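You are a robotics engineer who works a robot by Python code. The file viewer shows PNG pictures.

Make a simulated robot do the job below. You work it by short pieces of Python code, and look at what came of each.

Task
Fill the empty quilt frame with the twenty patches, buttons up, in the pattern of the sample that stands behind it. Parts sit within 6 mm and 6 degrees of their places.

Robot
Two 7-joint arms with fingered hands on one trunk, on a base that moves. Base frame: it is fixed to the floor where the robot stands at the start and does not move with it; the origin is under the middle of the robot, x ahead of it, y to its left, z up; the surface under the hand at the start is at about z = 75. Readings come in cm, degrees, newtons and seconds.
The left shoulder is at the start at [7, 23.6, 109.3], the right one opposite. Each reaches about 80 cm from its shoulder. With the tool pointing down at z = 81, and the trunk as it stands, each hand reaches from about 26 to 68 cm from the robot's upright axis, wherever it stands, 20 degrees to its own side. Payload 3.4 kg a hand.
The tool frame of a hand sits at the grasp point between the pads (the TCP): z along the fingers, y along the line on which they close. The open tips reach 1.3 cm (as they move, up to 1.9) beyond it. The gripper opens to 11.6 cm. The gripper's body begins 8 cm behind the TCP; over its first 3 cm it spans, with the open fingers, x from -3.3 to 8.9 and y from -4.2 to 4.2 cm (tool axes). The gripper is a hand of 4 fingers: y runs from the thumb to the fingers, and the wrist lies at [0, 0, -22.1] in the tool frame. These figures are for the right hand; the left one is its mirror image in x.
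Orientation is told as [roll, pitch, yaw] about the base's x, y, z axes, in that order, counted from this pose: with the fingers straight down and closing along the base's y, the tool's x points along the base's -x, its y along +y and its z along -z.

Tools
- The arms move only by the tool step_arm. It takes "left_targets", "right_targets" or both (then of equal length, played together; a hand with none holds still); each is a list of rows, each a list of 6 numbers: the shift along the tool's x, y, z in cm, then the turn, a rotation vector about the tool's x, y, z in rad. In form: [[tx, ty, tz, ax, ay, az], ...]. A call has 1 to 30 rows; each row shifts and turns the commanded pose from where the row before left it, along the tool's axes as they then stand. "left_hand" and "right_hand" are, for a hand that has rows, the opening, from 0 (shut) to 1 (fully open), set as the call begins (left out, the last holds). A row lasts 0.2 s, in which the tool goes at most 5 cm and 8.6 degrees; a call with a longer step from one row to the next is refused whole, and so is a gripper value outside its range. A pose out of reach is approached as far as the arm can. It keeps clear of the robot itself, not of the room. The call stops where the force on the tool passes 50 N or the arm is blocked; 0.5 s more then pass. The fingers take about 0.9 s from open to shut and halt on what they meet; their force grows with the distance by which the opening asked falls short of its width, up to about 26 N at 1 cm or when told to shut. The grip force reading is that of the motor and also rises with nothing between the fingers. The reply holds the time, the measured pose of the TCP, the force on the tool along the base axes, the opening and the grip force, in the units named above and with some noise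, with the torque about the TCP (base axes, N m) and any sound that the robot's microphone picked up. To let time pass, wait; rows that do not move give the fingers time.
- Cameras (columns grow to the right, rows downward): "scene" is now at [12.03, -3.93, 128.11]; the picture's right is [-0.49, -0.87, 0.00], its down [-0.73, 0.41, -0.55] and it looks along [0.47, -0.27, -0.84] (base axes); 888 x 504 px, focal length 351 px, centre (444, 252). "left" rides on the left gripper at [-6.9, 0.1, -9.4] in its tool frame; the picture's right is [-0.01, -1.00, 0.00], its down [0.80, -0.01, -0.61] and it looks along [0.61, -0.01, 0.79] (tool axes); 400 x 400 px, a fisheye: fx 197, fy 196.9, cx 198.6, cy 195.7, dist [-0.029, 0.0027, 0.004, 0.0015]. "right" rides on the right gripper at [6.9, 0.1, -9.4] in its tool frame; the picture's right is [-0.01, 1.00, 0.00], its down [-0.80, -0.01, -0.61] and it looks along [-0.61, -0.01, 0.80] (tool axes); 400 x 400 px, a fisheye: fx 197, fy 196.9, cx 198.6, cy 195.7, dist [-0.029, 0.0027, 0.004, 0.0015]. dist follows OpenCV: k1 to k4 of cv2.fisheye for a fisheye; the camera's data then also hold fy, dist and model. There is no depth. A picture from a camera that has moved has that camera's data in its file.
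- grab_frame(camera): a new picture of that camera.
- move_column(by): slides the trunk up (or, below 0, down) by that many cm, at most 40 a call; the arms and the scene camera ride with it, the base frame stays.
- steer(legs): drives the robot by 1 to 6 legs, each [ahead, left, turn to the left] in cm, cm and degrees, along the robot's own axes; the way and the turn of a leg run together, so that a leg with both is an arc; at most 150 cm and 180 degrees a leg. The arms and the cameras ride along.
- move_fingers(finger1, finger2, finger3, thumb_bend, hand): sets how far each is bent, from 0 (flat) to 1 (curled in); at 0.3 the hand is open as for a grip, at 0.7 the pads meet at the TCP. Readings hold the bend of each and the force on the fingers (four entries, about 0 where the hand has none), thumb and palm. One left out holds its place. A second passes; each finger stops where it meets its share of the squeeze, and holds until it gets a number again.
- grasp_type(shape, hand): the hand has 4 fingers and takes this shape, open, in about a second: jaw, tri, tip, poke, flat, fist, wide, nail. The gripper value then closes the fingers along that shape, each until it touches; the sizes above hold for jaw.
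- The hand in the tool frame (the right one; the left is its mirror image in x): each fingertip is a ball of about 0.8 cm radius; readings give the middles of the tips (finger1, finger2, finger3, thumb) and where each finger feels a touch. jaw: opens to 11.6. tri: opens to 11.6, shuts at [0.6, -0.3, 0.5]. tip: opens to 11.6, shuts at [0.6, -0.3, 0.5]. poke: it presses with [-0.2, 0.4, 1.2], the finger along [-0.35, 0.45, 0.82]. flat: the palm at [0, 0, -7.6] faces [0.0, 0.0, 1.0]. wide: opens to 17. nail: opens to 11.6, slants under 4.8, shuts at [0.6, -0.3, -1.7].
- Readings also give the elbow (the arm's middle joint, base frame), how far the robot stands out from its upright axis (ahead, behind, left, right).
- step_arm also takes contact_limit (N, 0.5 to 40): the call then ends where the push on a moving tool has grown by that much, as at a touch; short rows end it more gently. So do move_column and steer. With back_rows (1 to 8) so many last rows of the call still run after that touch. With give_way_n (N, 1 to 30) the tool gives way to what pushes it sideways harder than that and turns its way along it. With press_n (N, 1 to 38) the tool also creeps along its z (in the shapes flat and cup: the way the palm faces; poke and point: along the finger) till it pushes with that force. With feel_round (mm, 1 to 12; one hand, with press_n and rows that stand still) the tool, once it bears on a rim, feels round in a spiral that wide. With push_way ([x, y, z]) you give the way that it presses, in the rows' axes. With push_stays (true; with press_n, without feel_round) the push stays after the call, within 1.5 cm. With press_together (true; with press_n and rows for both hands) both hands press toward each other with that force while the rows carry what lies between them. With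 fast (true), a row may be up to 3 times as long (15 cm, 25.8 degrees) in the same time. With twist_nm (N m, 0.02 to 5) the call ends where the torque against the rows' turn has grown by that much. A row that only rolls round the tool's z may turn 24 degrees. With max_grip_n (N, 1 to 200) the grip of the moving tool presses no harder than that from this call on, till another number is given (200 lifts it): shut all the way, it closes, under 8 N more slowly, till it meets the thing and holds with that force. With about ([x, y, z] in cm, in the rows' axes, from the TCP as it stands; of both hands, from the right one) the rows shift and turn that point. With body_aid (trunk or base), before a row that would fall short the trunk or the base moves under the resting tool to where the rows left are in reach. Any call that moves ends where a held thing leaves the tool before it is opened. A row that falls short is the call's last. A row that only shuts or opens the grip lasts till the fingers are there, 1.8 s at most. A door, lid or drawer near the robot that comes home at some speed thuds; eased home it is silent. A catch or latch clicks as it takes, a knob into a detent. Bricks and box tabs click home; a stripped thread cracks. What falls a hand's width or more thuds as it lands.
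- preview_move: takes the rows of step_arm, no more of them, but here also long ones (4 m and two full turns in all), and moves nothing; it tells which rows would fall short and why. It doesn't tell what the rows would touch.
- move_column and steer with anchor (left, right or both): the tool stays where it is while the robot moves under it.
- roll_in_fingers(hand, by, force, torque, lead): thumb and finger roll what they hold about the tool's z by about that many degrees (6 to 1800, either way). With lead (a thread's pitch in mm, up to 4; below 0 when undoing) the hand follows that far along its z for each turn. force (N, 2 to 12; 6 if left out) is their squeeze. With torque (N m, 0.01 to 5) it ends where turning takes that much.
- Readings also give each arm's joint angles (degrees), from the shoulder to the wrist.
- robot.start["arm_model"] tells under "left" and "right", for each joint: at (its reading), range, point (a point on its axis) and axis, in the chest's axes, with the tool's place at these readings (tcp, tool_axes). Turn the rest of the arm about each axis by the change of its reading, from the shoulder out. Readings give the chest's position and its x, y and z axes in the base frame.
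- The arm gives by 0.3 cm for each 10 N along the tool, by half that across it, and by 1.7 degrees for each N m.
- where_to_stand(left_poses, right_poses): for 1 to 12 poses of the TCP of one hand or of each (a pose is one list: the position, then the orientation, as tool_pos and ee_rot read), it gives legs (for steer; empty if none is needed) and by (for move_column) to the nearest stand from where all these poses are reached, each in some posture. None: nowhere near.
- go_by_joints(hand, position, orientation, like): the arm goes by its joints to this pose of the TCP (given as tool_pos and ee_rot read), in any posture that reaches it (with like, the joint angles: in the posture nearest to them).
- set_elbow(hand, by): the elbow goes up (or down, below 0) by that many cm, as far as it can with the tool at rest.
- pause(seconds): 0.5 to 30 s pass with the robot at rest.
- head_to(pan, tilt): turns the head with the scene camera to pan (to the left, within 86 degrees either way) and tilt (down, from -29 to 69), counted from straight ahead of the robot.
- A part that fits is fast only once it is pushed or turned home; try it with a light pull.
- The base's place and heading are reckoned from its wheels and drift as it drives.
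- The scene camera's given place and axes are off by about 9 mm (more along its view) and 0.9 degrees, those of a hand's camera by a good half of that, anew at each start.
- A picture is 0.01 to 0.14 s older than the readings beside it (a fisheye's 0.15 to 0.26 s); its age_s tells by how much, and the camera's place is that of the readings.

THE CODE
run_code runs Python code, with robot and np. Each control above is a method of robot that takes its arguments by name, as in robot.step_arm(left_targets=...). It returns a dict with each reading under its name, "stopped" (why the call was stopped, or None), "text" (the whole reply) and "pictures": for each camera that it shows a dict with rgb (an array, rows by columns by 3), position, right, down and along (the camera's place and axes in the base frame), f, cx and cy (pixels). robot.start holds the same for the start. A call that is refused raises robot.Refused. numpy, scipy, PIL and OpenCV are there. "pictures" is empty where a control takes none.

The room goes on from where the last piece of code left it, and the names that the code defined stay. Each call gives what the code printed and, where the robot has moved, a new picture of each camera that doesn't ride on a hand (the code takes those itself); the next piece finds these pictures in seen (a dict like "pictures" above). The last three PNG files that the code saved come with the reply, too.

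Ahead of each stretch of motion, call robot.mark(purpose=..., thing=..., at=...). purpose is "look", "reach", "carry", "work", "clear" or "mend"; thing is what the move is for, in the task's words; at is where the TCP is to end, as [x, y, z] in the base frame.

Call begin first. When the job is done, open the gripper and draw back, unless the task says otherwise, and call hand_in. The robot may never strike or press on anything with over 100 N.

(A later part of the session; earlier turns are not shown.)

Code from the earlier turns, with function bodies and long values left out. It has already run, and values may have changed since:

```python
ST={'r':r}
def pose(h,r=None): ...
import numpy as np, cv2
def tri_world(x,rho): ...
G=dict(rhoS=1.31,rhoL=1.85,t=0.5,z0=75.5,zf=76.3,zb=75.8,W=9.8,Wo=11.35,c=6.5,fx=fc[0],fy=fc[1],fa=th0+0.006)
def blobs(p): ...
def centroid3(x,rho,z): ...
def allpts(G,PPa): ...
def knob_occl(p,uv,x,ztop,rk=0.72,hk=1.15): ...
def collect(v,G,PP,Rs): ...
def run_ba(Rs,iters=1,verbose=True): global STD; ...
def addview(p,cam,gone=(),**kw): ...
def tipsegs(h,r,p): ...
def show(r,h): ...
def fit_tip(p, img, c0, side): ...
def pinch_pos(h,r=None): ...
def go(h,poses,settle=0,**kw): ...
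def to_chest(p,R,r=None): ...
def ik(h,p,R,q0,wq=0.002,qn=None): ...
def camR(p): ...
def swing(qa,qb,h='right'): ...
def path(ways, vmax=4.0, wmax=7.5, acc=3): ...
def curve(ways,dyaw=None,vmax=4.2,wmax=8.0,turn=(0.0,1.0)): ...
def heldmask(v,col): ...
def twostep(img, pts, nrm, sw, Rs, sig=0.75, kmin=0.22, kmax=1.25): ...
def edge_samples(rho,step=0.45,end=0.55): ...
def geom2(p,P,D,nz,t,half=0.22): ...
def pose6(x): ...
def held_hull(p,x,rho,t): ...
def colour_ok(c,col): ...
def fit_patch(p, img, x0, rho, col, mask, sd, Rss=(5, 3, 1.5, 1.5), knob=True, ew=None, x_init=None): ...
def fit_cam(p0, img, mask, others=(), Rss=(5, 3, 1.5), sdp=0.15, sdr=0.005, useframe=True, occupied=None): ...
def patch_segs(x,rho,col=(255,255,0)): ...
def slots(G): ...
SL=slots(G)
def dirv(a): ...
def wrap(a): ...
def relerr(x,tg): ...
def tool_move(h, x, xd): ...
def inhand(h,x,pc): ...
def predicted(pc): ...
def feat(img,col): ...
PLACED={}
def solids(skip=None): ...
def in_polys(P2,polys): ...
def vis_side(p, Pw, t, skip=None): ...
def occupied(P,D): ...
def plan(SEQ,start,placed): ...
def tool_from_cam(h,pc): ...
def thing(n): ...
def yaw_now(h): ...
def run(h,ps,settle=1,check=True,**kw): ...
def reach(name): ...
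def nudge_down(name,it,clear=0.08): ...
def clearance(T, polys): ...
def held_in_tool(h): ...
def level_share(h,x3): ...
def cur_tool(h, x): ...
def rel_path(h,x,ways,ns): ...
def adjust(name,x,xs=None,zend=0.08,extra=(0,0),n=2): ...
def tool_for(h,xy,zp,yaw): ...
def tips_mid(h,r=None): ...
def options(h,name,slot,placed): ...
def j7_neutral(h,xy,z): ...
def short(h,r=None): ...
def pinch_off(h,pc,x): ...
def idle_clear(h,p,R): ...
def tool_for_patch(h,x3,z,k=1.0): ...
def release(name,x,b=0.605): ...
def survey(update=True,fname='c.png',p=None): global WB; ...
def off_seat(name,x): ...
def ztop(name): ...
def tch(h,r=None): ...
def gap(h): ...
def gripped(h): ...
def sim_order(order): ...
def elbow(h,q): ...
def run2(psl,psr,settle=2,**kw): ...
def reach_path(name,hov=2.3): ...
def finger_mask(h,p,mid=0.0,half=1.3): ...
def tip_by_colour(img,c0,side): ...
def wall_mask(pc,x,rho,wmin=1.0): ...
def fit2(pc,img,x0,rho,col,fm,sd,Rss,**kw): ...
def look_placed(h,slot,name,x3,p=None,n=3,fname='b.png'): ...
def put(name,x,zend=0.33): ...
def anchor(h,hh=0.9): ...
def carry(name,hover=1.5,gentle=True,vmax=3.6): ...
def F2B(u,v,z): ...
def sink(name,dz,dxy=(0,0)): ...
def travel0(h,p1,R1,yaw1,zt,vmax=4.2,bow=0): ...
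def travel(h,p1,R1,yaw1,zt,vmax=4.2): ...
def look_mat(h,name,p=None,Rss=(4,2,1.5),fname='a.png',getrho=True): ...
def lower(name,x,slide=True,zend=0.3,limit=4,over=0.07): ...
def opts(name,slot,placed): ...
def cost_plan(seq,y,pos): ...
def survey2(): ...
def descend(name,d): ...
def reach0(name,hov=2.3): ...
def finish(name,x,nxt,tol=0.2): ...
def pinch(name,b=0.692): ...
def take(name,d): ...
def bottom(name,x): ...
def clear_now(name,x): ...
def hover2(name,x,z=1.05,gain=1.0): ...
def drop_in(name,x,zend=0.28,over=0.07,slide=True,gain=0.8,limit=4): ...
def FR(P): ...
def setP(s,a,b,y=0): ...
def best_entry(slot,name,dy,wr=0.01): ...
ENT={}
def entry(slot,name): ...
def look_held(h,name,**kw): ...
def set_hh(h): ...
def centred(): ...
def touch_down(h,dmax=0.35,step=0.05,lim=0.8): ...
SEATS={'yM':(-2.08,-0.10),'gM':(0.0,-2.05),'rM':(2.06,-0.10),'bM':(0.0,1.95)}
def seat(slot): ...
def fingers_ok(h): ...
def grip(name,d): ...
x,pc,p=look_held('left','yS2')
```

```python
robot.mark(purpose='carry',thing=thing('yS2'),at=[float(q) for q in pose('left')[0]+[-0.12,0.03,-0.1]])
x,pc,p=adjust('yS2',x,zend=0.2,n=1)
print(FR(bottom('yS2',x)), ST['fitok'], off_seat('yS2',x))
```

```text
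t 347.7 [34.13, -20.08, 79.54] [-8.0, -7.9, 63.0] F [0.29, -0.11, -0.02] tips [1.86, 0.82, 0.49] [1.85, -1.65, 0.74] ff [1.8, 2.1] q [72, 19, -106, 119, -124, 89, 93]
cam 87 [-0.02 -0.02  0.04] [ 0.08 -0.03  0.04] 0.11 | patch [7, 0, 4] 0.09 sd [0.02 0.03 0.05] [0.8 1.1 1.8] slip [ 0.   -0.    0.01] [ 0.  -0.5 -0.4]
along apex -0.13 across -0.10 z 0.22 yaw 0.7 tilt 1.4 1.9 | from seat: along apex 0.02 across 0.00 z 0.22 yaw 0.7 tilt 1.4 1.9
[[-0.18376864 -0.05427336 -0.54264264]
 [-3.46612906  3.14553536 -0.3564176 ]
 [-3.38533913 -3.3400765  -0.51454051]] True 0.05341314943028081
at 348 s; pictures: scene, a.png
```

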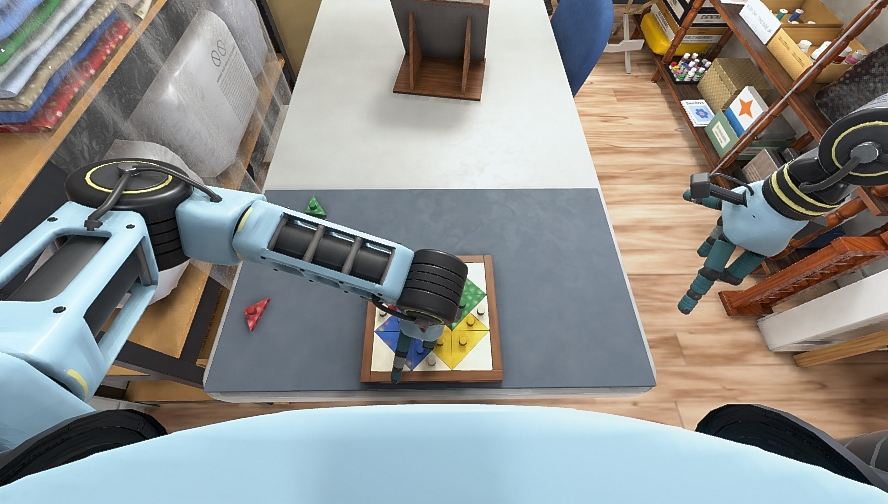

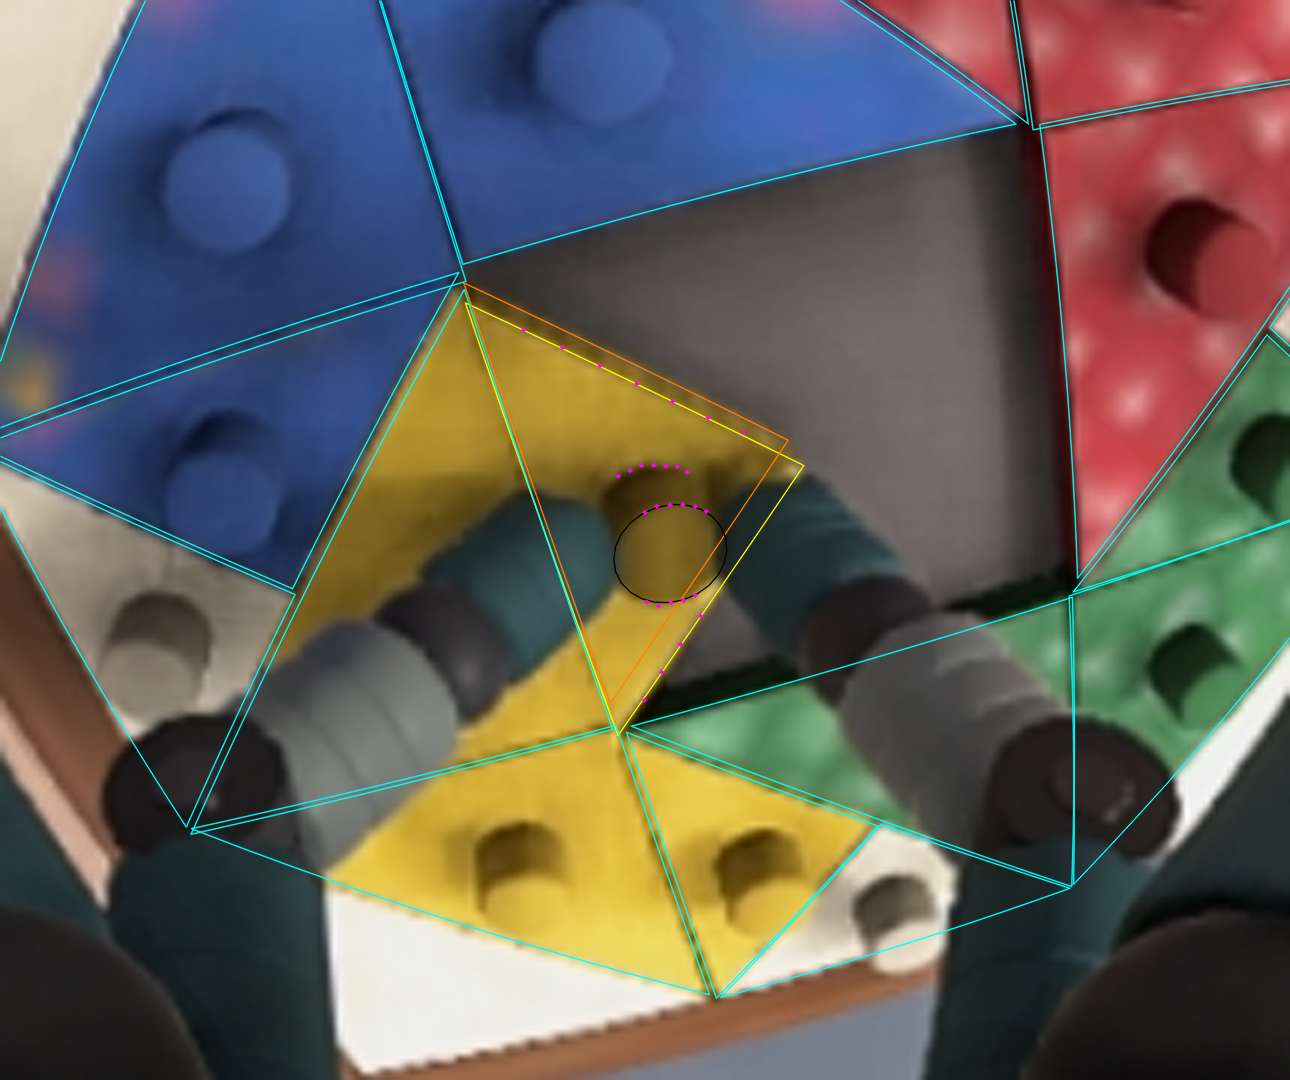

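```python
x,pc,p,d=finish('yS2',x,'gS1')
print(d, fingers_ok('left'))
```

```text
t 349.2 [34.12, -20.07, 79.55] [-7.9, -7.9, 63.0] F [0.04, -0.2, 0.21] tips [1.82, 1.6, 0.54] [1.92, -2.26, 0.67] ff [0.4, 0.0] q [72, 19, -106, 119, -124, 89, 93]
placed: cam 89 0.08 | patch [8, 0, 4] 0.33 along apex -0.12 across -0.13 z 0.01 yaw 1.0 tilt 0.4 0.2
t 352.1 [66.81, -3.97, 79.62] [-0.1, -11.8, -9.6] F [0.92, -0.08, -0.49] tips [1.93, 1.74, 0.46] [1.88, -1.92, 0.61] ff [0.1, 0.0] q [82, 43, -106, 77, -100, 60, -46]
aim [66.88 -4.06 79.82] 11 rows; elbow [ 36.4  26.9 112.6]
cam 25 [-0.06 -0.03  0.04] 0.11 | patch [3, 8, 7] 0.23 moved [ 0.01 -0.04] -0.3 rho 1.327 | from pinch [ 0.13 -0.21 -2.14]
survey cam 168 [-0.03 -0.17 -0.05] 0.16
gC [0, 18, 1] [-0.08 0.01 0.3] was [-0.02 0.03 0.5]
rC [0, 18, 0] [-0.04 0.01 0.1] was [-0.03 0.01 -0.1]
yC [0, 18, 1] [-0.01 0.07 -0.0] was [0.00 0.04 -0.2]
bC [2, 15, 1] [0.06 -0.10 -0.1] was [0.02 -0.11 0.0]
wT [8, 8, 8] [-0.04 0.03 -0.4] was [-0.07 0.04 -0.2]
gs [8, 0, 5] [-0.21 -0.20 -0.3] was [-0.09 -0.03 -0.7]
rE [12, 18, 0] [-0.01 -0.23 -0.0] was [-0.00 -0.17 0.0]
wR [8, 12, 8] [-0.08 -0.04 0.0] was [-0.09 -0.04 0.1]
wB [8, 12, 8] [-0.05 0.04 0.3] was [-0.05 0.02 0.1]
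bs [8, 3, 8] [-0.20 -0.10 -0.0] was [-0.08 -0.08 0.0]
yE [0, 18, 0] [0.03 -0.13 0.3] was [-0.00 -0.13 0.2]
wL [8, 12, 8] [-0.07 -0.05 0.5] was [-0.02 -0.13 1.3]
ys [8, 0, 6] [0.02 -0.05 0.1] was [0.01 -0.12 -0.3]
rs [8, 0, 8] [-0.12 -0.08 -0.2] was [-0.04 -0.08 -0.3]
gE [12, 18, 0] [0.00 -0.14 -0.1] was [-0.01 -0.11 -0.3]
bE [12, 16, 0] [0.01 -0.16 0.4] was [-0.01 -0.15 0.2]
yM [6, 0, 7] [-0.09 -0.13 0.9] was [-0.12 -0.13 1.0]
[ 0.09716996 -0.22648885 -2.14470922] True
at 352 s; pictures: scene, b.png, a.png, c.png
```

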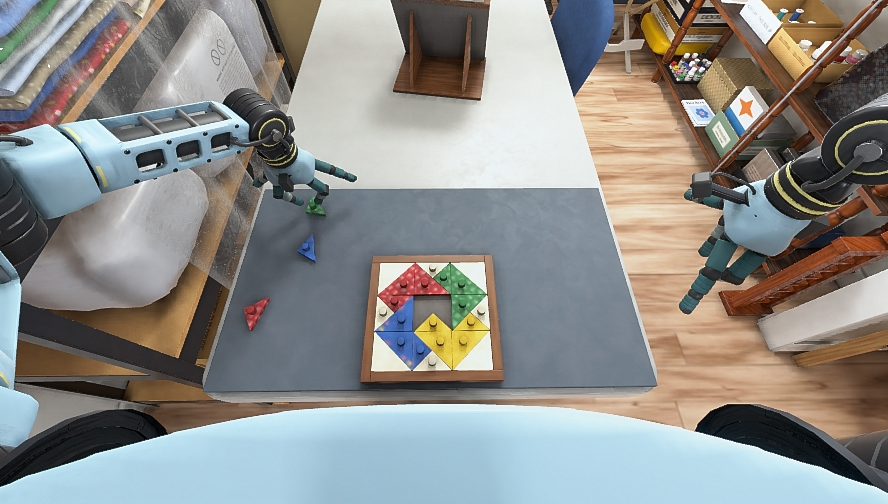

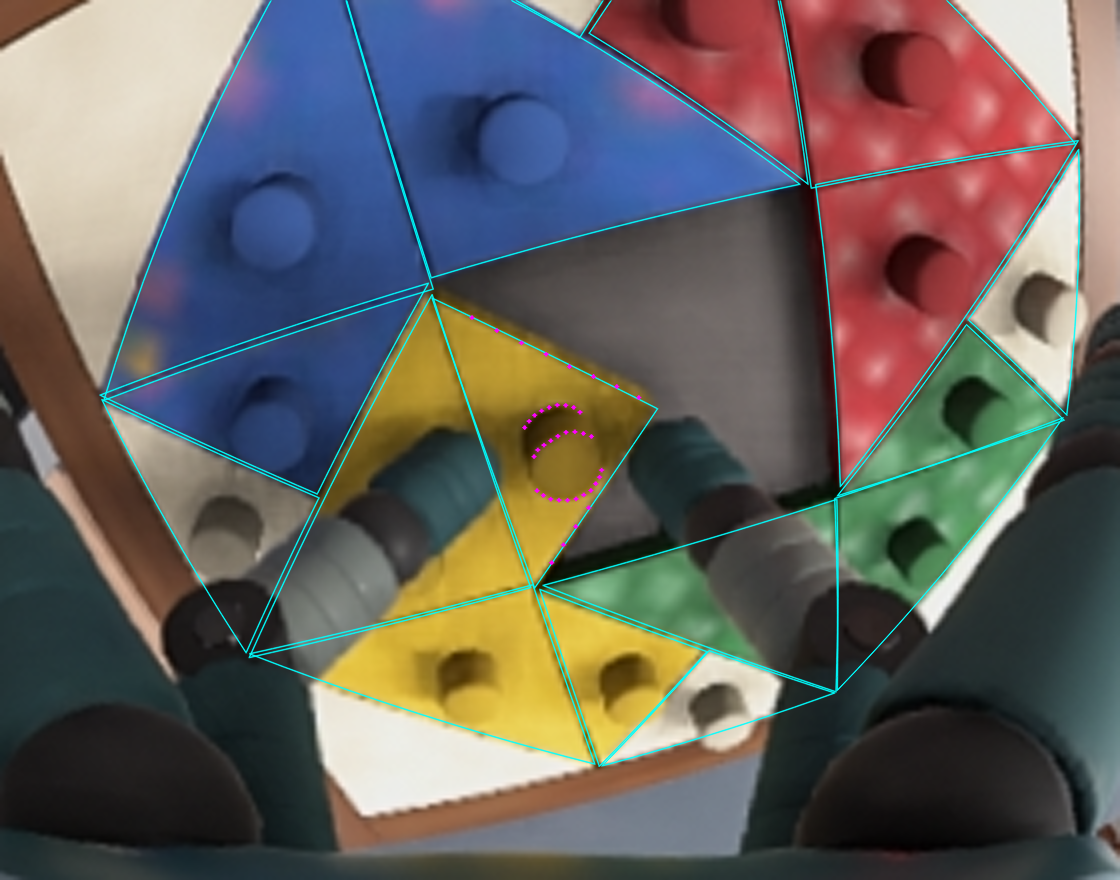

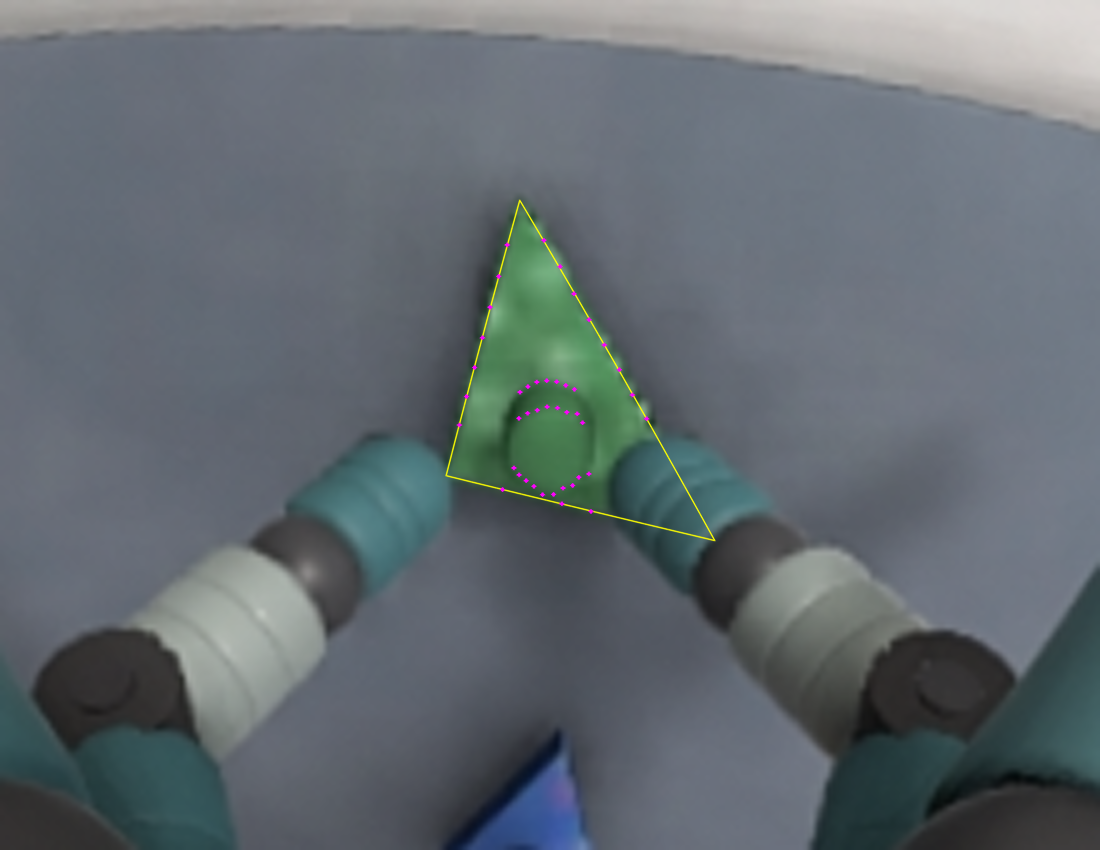

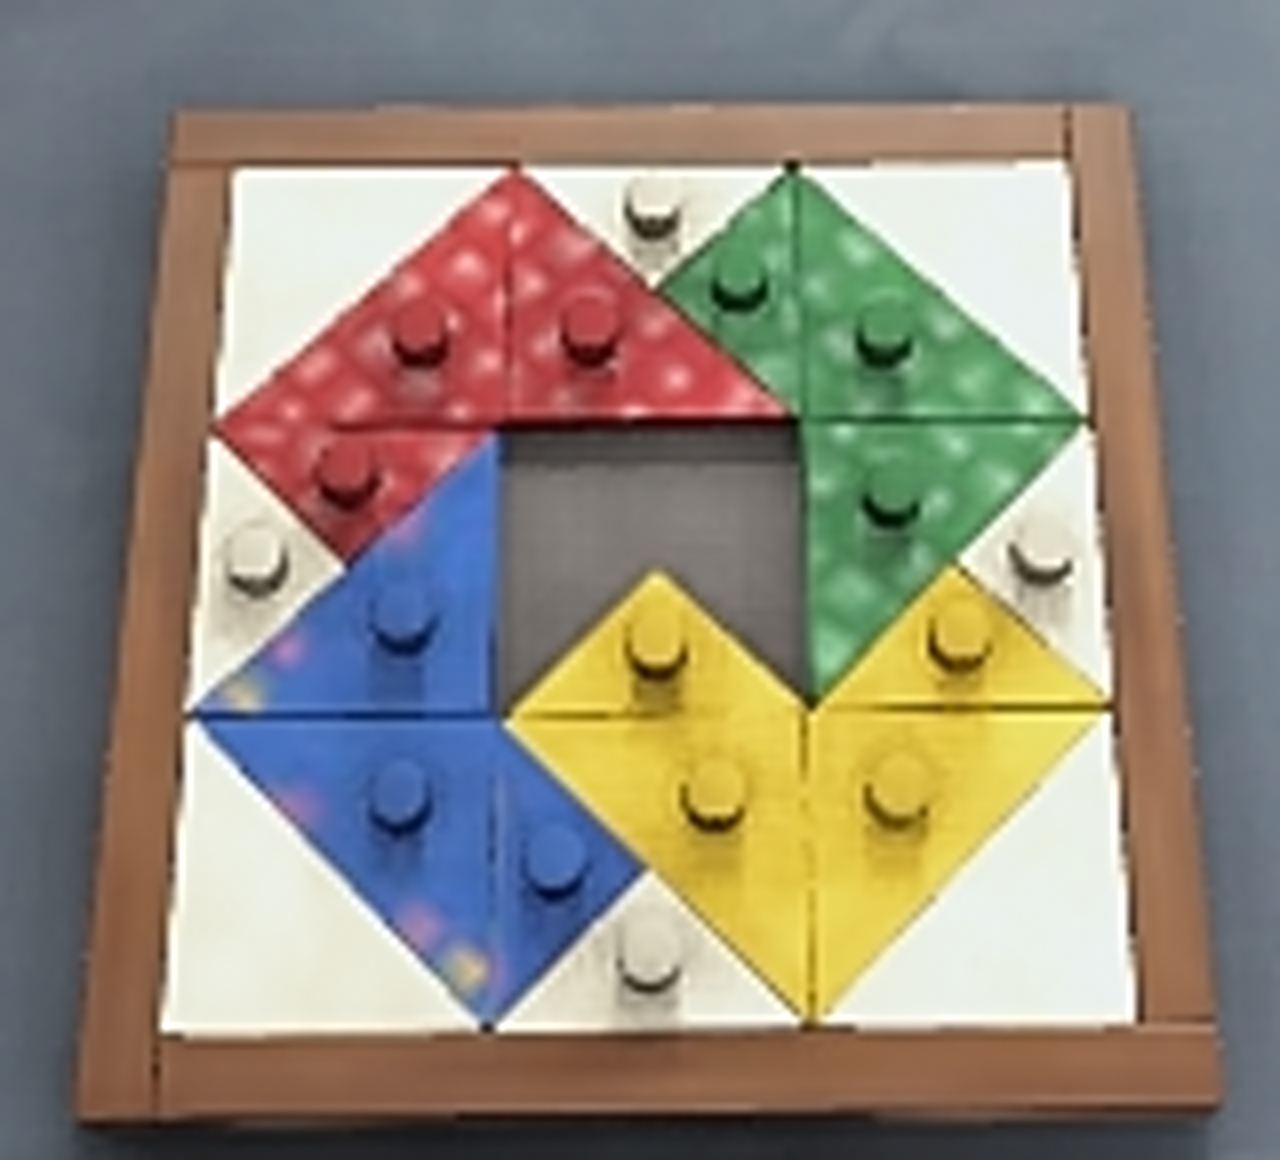

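```python
x,pc,p,d=grip('gS1',d)
print(ST['it'], ST['hh'])
for dy in (0,-8,8,-14,14):
    xe,c=best_entry('gM','gS1',dy); print(dy, FR(np.r_[xe[:2],0][None])[0,:2].round(2), round(c,2))
```

```text
t 353.4 [67.0, -4.32, 78.77] [-0.1, -11.8, -9.6] F [0.25, 0.1, -0.1] tips [1.93, 1.74, 0.46] [1.88, -1.92, 0.61] ff [0.1, 0.1] q [81, 41, -106, 75, -100, 59, -46]
cam 0 [0. 0. 0.] 9 | patch [3, 7, 5] 0.18 moved [ 0.03 -0.05] 0.6 rho 1.327 | from pinch [-0.23  0.19 -1.21]
t 354.3 [67.0, -4.32, 78.77] [-0.1, -11.9, -9.6] F [-0.24, 0.02, 0.0] tips [1.91, 1.54, 0.48] [1.9, -1.62, 0.54] ff [0.1, 0.0] q [81, 41, -106, 75, -100, 59, -46]
touch None
t 356.1 [66.86, -4.12, 78.43] [-0.1, -11.9, -9.6] F [-0.2, 0.2, -0.7] tips [1.91, 1.54, 0.48] [1.9, -1.62, 0.54] ff [0.1, 0.0] q [81, 41, -106, 75, -100, 58, -46]
touch None went 0.34
t 357.0 [66.84, -4.11, 78.46] [-0.1, -11.9, -9.6] F [0.06, -0.22, 0.56] tips [1.95, 1.36, 0.58] [1.96, -1.45, 0.61] ff [2.2, 2.0] q [81, 41, -106, 75, -100, 58, -46]
touch [[0.06, -0.35, 0.29], [0.37, -0.08, 0.84]] gap 2.81
cam 0 [0. 0. 0.] 9 | patch [2, 6, 5] 0.16 moved [-0.08  0.11] -1.2 rho 1.327 | from pinch [-0.04  0.13 -0.94]
tip heights [0.86 0.83]
hh 0.97
[-0.03714056  0.12688057 -0.93513647] 0.97
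0 [ 0.16 -1.87] 0.06
-8 [ 0.64 -1.73] -0.13
8 [ 0.16 -1.72] -0.11
-14 [ 1.04 -1.55] -0.27
14 [ 0.23 -1.56] -0.26
at 357 s; pictures: scene, a.png
```

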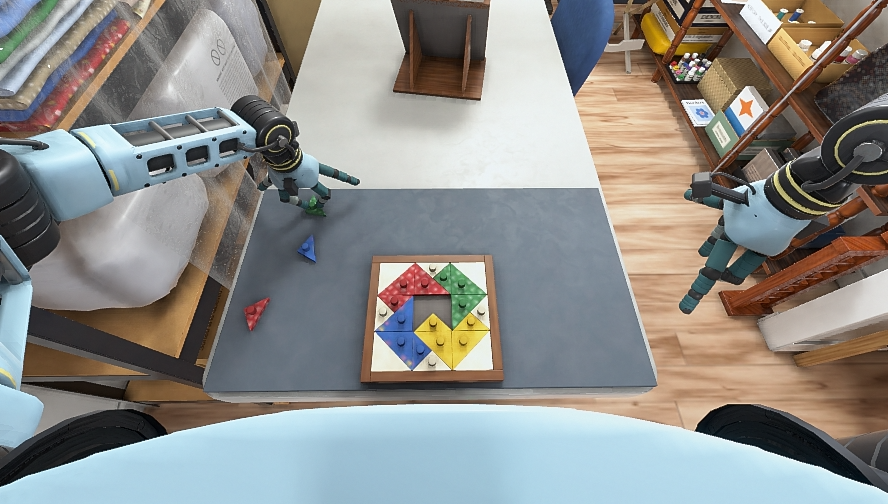

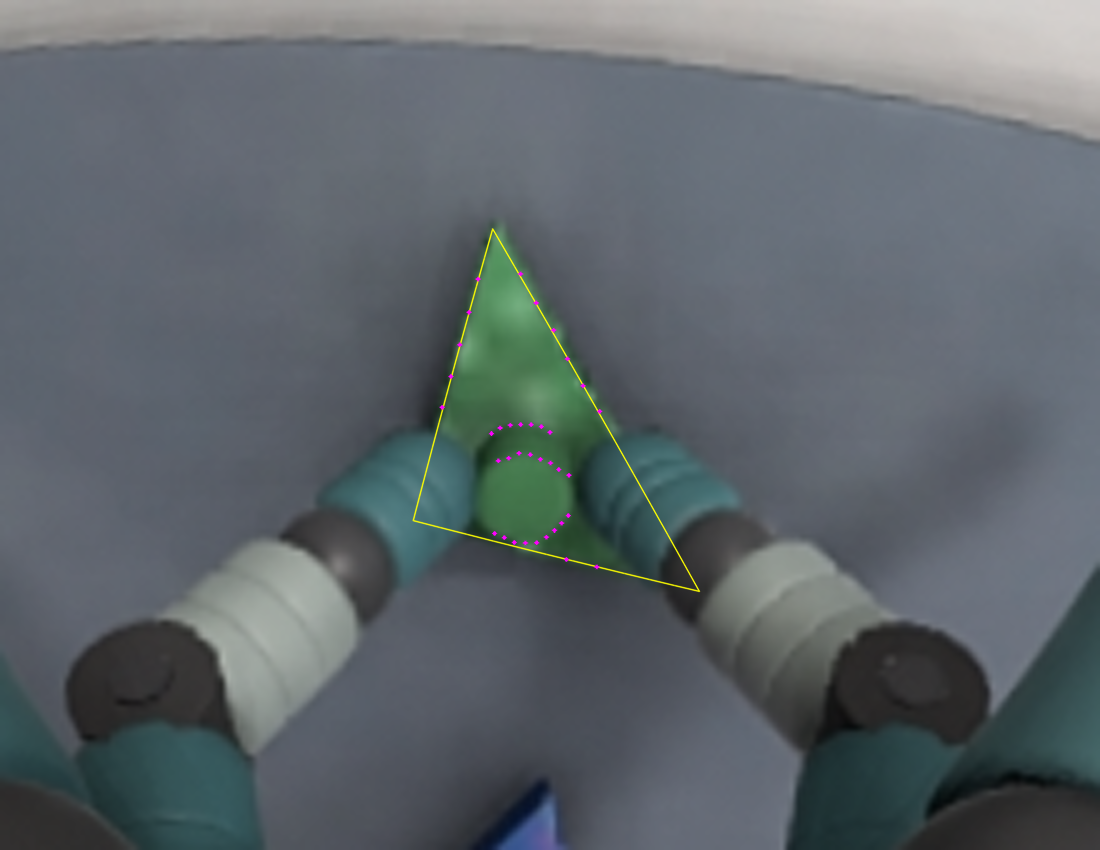

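```python
h='left'; p0,Ra=pose(h)
r=run(h,[(p0,Ra),(p0+[0,0,0.11],Ra)],settle=2,check=False); short(h); print('touch',tch(h),'gap',round(gap(h),2))
x,pc,p,d=look_mat(h,'gS1',Rss=(5,3,1.5),getrho=False); f=np.array(ST['r'][h+'_fingertips']); print('tip heights',(-ST['it'][2]-(f[1:3,2]-0.5)).round(2))
```

```text
t 357.7 [66.94, -4.23, 78.58] [-0.1, -11.8, -9.6] F [0.05, 0.14, 0.42] tips [1.95, 1.36, 0.58] [1.88, -1.43, 0.68] ff [1.8, 1.6] q [81, 41, -106, 75, -100, 58, -46]
touch [[0.16, -0.28, 0.45], [0.46, -0.03, 0.78]] gap 2.79
cam 19 [-0.03 -0.    0.01] 0.1 | patch [2, 6, 5] 0.14 moved [-0.04 -0.  ] -0.7 rho 1.327 | from pinch [-0.08  0.08 -0.96]
tip heights [0.88 0.78]
at 358 s; pictures: scene, a.png
```

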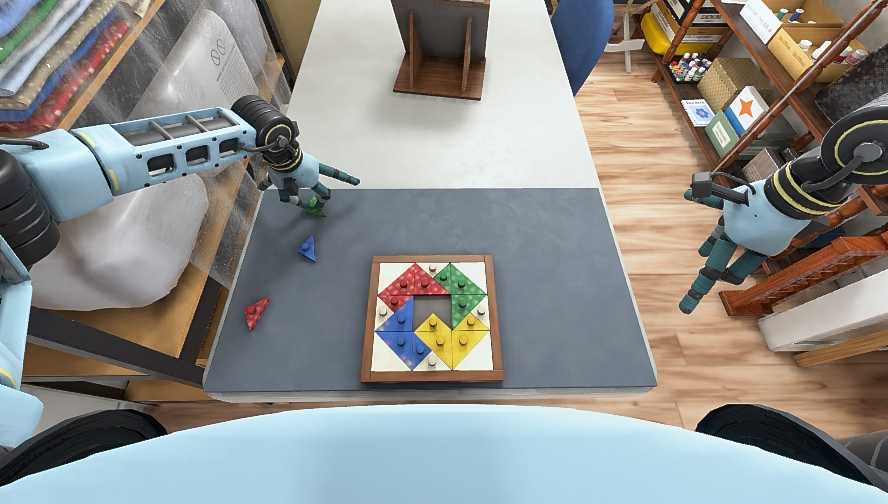

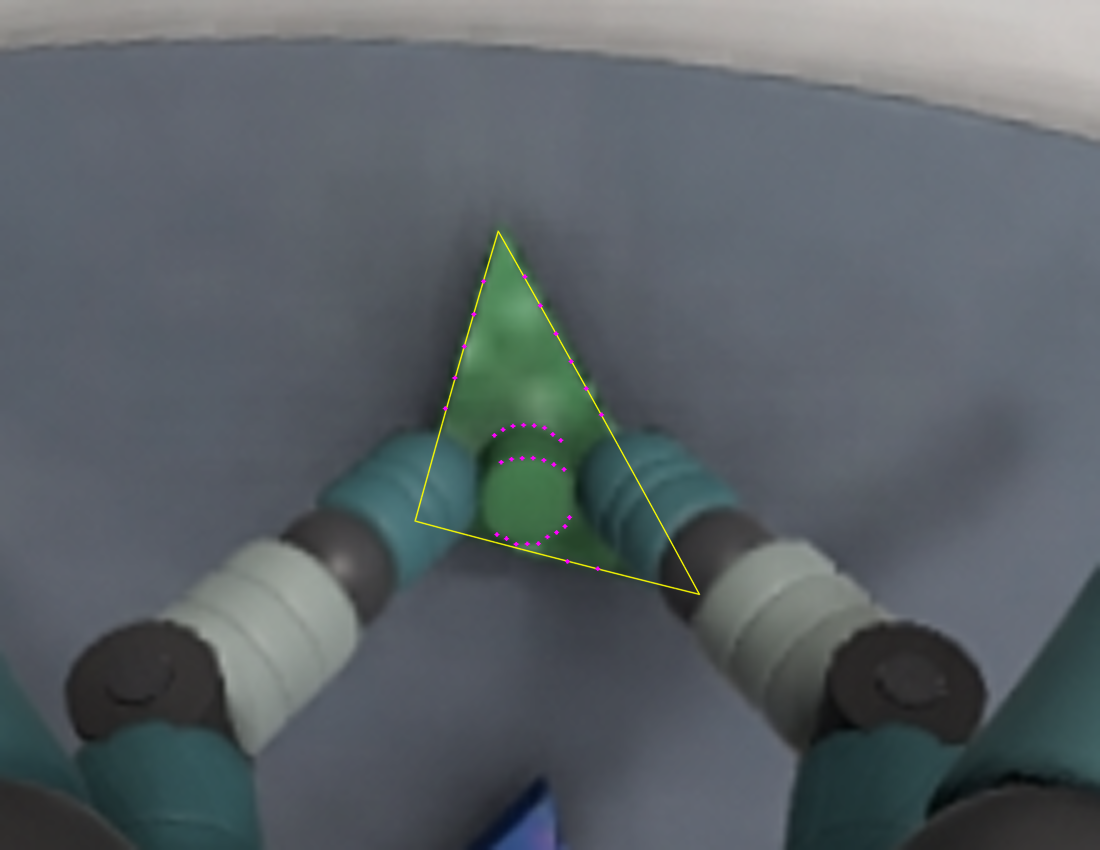

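```python
h='left'; p0,Ra=pose(h)
r=run(h,[(p0,Ra),(p0+[0,0,0.12],Ra)],settle=2,check=False); short(h); print('touch',tch(h),'gap',round(gap(h),2))
if gap(h)>2.72:
    r=ST['r']=robot.move_fingers(finger2=0.692,finger3=0.692,hand=h); short(h); print('touch',tch(h),'gap',round(gap(h),2))
x,pc,p,d=look_mat(h,'gS1',Rss=(5,3,1.5),getrho=False); f=np.array(ST['r'][h+'_fingertips']); print('tip heights',(-ST['it'][2]-(f[1:3,2]-0.5)).round(2))
```

```text
t 358.4 [66.75, -4.26, 78.75] [-0.1, -11.9, -9.6] F [-0.05, -0.07, 0.36] tips [1.95, 1.36, 0.58] [1.88, -1.43, 0.68] ff [1.5, 1.5] q [81, 42, -106, 76, -100, 59, -46]
touch [[0.18, -0.26, 0.48], [0.27, 0.31, 0.42]] gap 2.79
t 359.3 [66.74, -4.26, 78.75] [-0.1, -11.9, -9.6] F [-0.35, 0.08, 0.29] tips [1.95, 1.36, 0.58] [1.88, -1.43, 0.68] ff [2.8, 2.7] q [81, 42, -106, 76, -100, 59, -46]
touch [[0.25, -0.16, 0.61], [0.42, 0.15, 0.49]] gap 2.79
cam 19 [-0.06 -0.01  0.  ] 0.11 | patch [3, 6, 5] 0.17 moved [-0.15 -0.06] -3.5 rho 1.327 | from pinch [-0.18  0.07 -1.07]
tip heights [0.99 0.89]
at 359 s; pictures: scene, a.png
```

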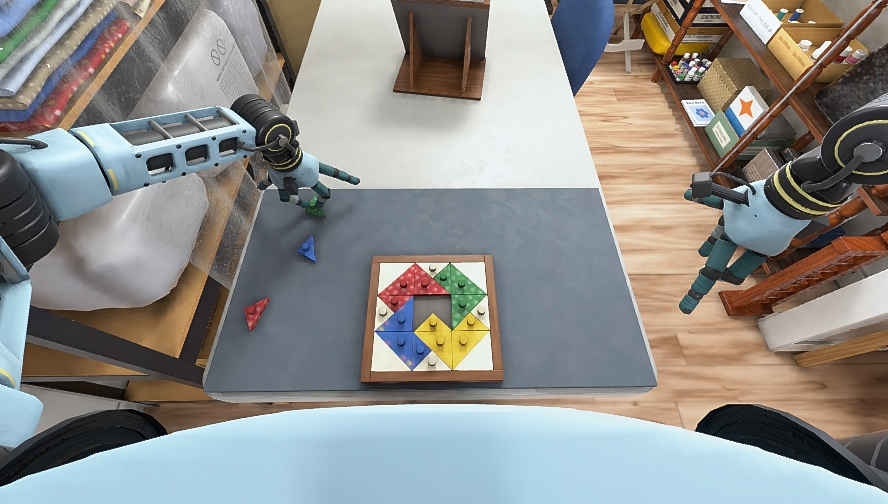

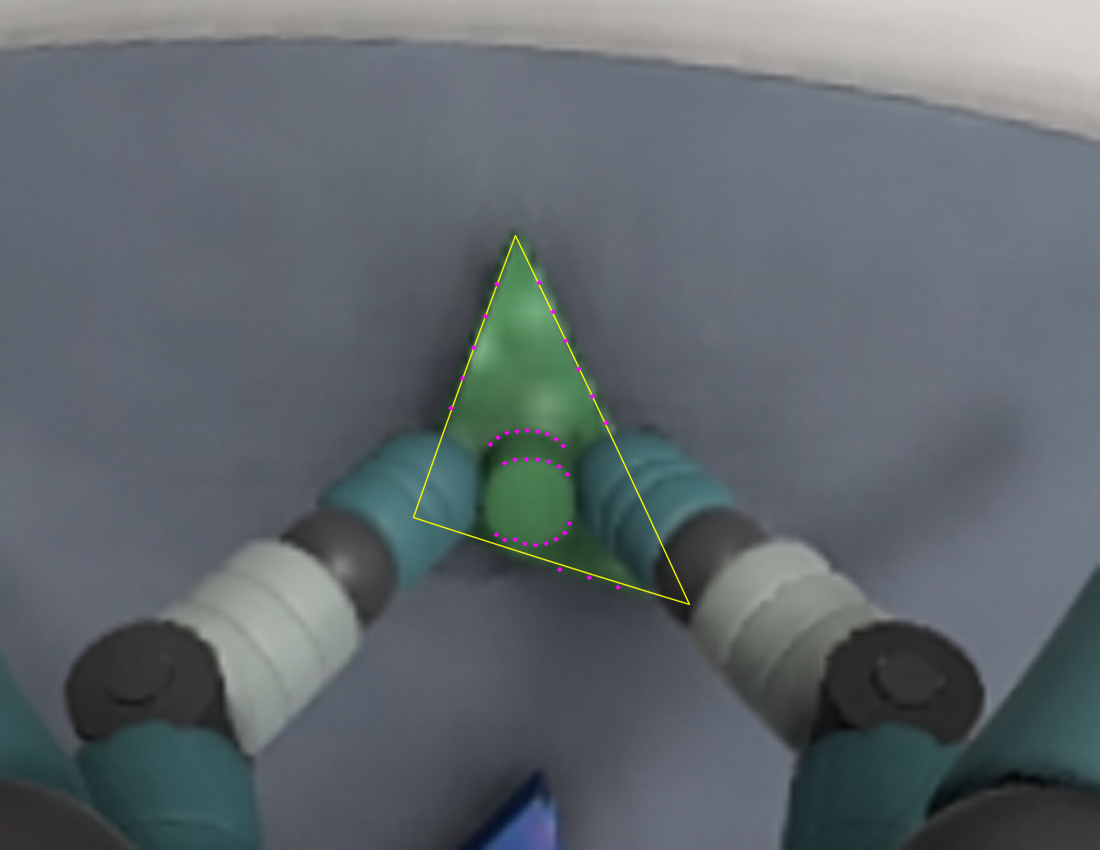

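```python
for s in ('rE','gE','yE','bE','yM','gs','ys','rs','bs'):
    n,xx=PLACED[s]; T=tri_world(xx,G['rho'+n[1]]); print(s,n,FR(np.c_[T,np.full(3,G['zf'])])[:,:2].round(2).tolist())
print(G['rhoS'],G['rhoL'])
xe,c=best_entry('gM','gS1',0); T=tri_world(xe,G['rhoS']); print(FR(np.c_[T,np.full(3,G['zf'])])[:,:2].round(2).tolist(),c)
```

```text
rE rL1 [[3.45, 3.39], [3.45, -3.11], [9.96, 3.39]]
gE gL1 [[3.35, -3.42], [-3.15, -3.39], [3.32, -9.93]]
yE yL2 [[-3.41, -3.36], [-3.43, 3.15], [-9.92, -3.38]]
bE bL2 [[-3.37, 3.43], [3.14, 3.46], [-3.39, 9.94]]
yM yS2 [[-0.15, -0.09], [-3.45, 3.09], [-3.34, -3.4]]
gs gS2 [[6.65, -0.12], [3.37, -3.33], [9.86, -3.41]]
ys yS1 [[-0.02, -6.73], [-3.24, -3.47], [-3.28, -9.96]]
rs rS1 [[0.07, 6.69], [3.3, 3.43], [3.33, 9.92]]
bs bS2 [[-6.68, 0.11], [-3.44, 3.36], [-9.92, 3.36]]
1.343717528767455 1.9062376704872401
[[0.16, 0.03], [-3.09, -3.22], [3.4, -3.22]] 0.0572776996716597
at 359 s; pictures: none, as the robot has not moved
```

```python
SEATS['gM']=(-0.07,-2.06)
ENT['gM']=(np.r_[F2B(0.14,-1.93,0)[:2],SL['gM'][2]],0.1)
ST['hh']=0.97
x,pc,p=carry('gS1',hover=1.35,vmax=3.0)
print(clear_now('gS1',x), FR(bottom('gS1',x)).round(2), tch('left'))
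```

```text
t 363.4 [37.26, -25.44, 80.7] [0.1, -12.2, -38.6] F [0.4, -0.17, -0.57] tips [1.93, 1.28, 0.56] [1.86, -1.29, 0.65] ff [2.4, 2.4] q [81, 17, -109, 115, -120, 72, -9]
aim [ 37.09 -25.38  80.73] 17 rows; entry offset [ 0.14 -0.03] 0 clear 0.1 level 1
cam 99 [ 0.   -0.11 -0.04] [-0.06 -0.    0.13] 0.15 | patch [4, 5, 5] 0.18 sd [0.02 0.02 0.05] [0.9 1.4 2.6] slip [-0.09  0.09  0.06] [-1.9  7.5 -4.3]
along apex 0.06 across -0.30 z 1.46 yaw -1.5 tilt 7.4 -4.2 | from entry along apex 0.05 across -0.16 z 1.46 yaw -1.5 tilt 7.4 -4.2 in tool [2.41 0.08 1.42]
(-0.0, array([0.9 , 1.08, 0.25])) [[ 0.27  0.07  0.9 ]
 [-3.05 -3.09  1.08]
 [ 3.38 -3.23  0.25]] [[0.12, -0.39, 0.22], [0.15, 0.39, 0.18]]
at 363 s; pictures: scene, a.png
```

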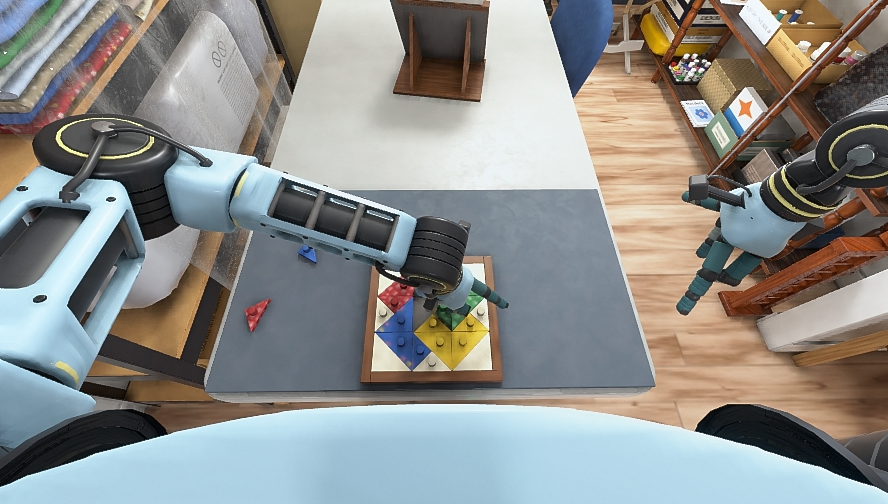

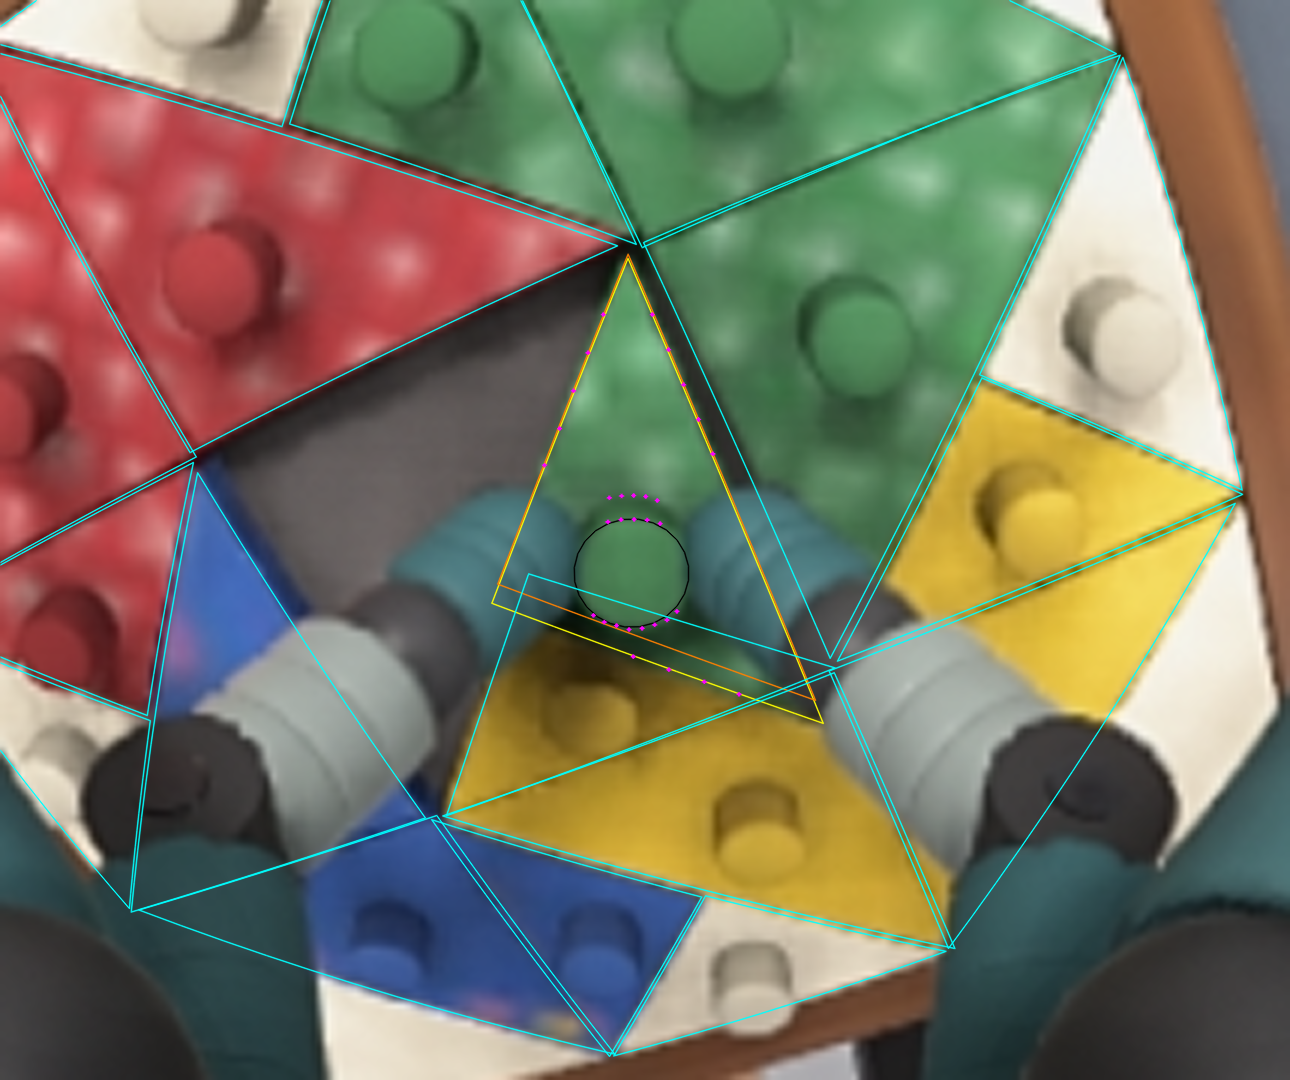

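```python
x,pc,p=hover2('gS1',x,z=1.0,gain=0.8)
print(FR(bottom('gS1',x)).round(2), tch('left'))
```

```text
t 364.6 [36.84, -25.19, 80.59] [-1.1, -20.4, -37.0] F [0.17, 0.12, -0.06] tips [1.93, 1.28, 0.56] [1.86, -1.29, 0.65] ff [2.4, 2.3] q [80, 19, -112, 121, -134, 72, 1]
cam 82 [ 0.09 -0.08  0.04] [ 0.01 -0.06  0.09] 0.17 | patch [5, 5, 5] 0.12 sd [0.02 0.02 0.04] [0.7 1.3 2.1] slip [-0.02  0.    0.03] [ 0.3  0.8 -0.8]
from entry along apex 0.02 across 0.12 z 0.95 yaw 0.3 tilt 0.9 -0.8 clear (-0.01, array([0.27, 0.28, 0.18]))
[[ 0.    0.    0.27]
 [-3.22 -3.26  0.28]
 [ 3.26 -3.23  0.18]] [[0.07, -0.61, 0.04], [0.18, 0.61, -0.07]]
at 365 s; pictures: scene, a.png
```

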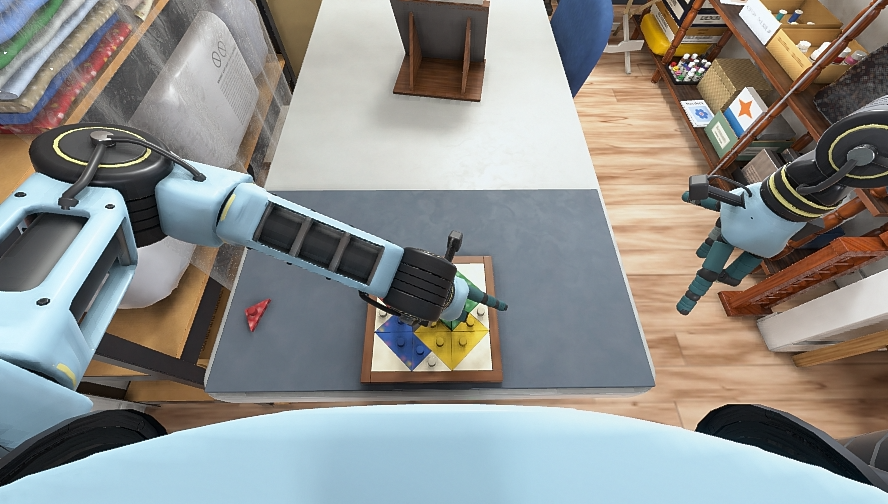

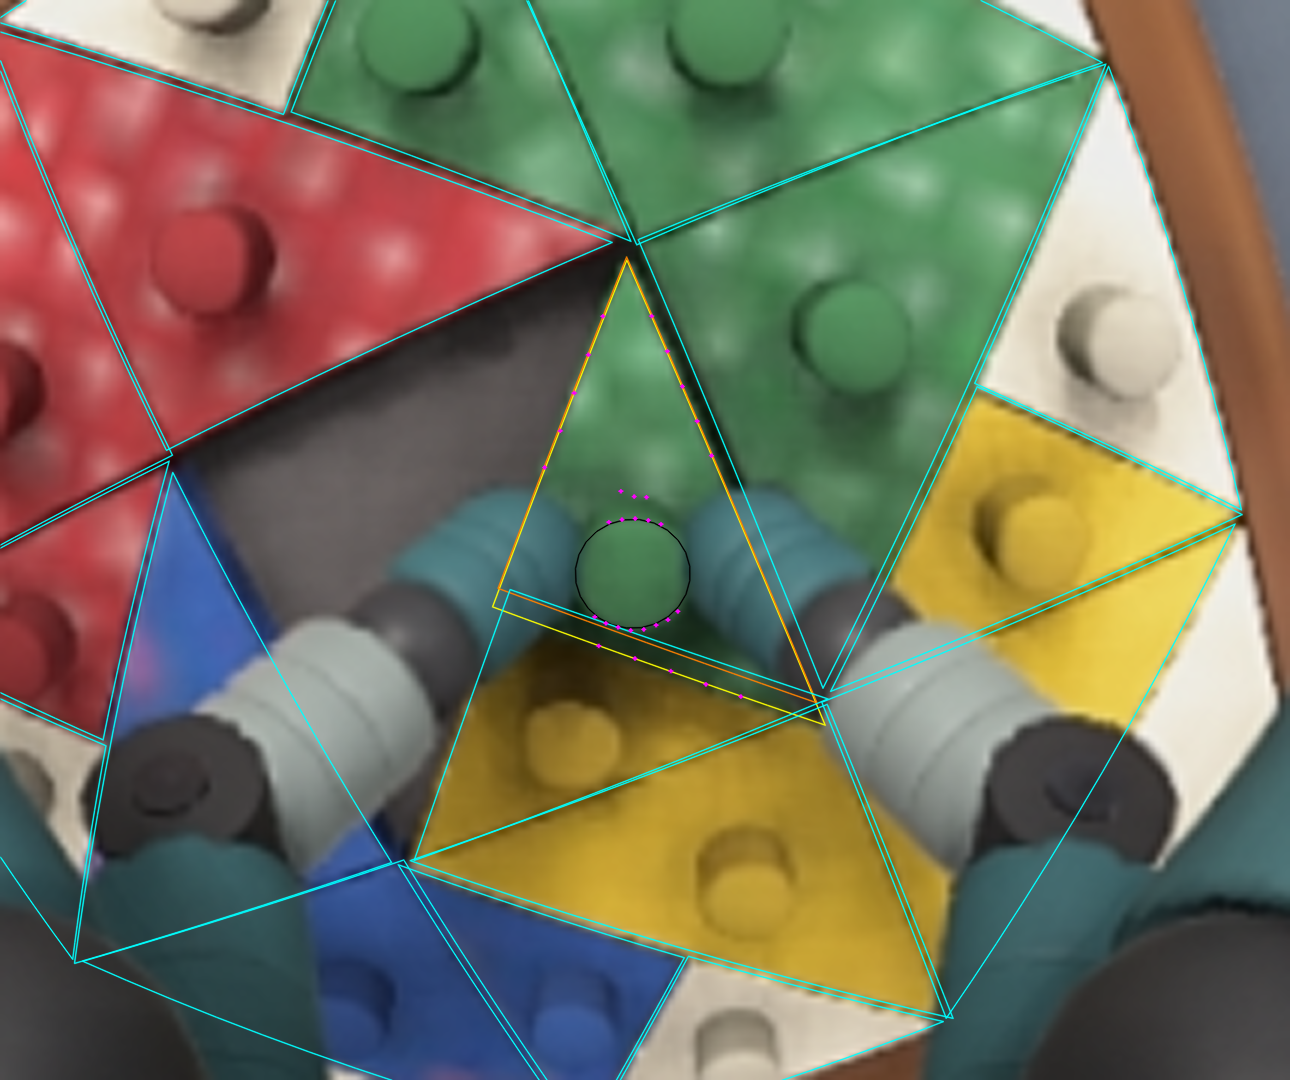

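```python
ST['entry']=np.r_[F2B(0.16,-1.94,0)[:2],SL['gM'][2]]
x,pc,p=drop_in('gS1',x,zend=0.26,over=0.05,slide=True,gain=1.0,limit=3)
print(FR(bottom('gS1',x)).round(2), tch('left'))
```

```text
t 366.0 [36.72, -25.31, 79.72] [-1.1, -21.5, -37.5] F [0.22, -0.17, -0.18] tips [1.93, 1.28, 0.56] [1.86, -1.29, 0.65] ff [2.5, 2.4] q [80, 19, -114, 121, -136, 71, 2]
cam 70 [-0.06 -0.03 -0.08] [ 0.05 -0.03  0.01] 0.16 | patch [5, 0, 5] 0.22 sd [0.03 0.02 0.05] [0.9 1.5 2.4] slip [ 0.   -0.01  0.01] [ 0.5 -0.3  0.7]
along apex -0.15 across 0.04 z 0.19 yaw 0.3 tilt -0.5 0.4 | from seat: along apex -0.02 across -0.03 z 0.19 yaw 0.3 tilt -0.5 0.4 off 0.04 touch [[0.04, -0.66, 0.02], [0.14, 0.59, -0.06]]
[[-0.05 -0.19 -0.52]
 [-3.28 -3.45 -0.53]
 [ 3.21 -3.42 -0.48]] [[0.04, -0.66, 0.02], [0.14, 0.59, -0.06]]
at 366 s; pictures: scene, a.png
```

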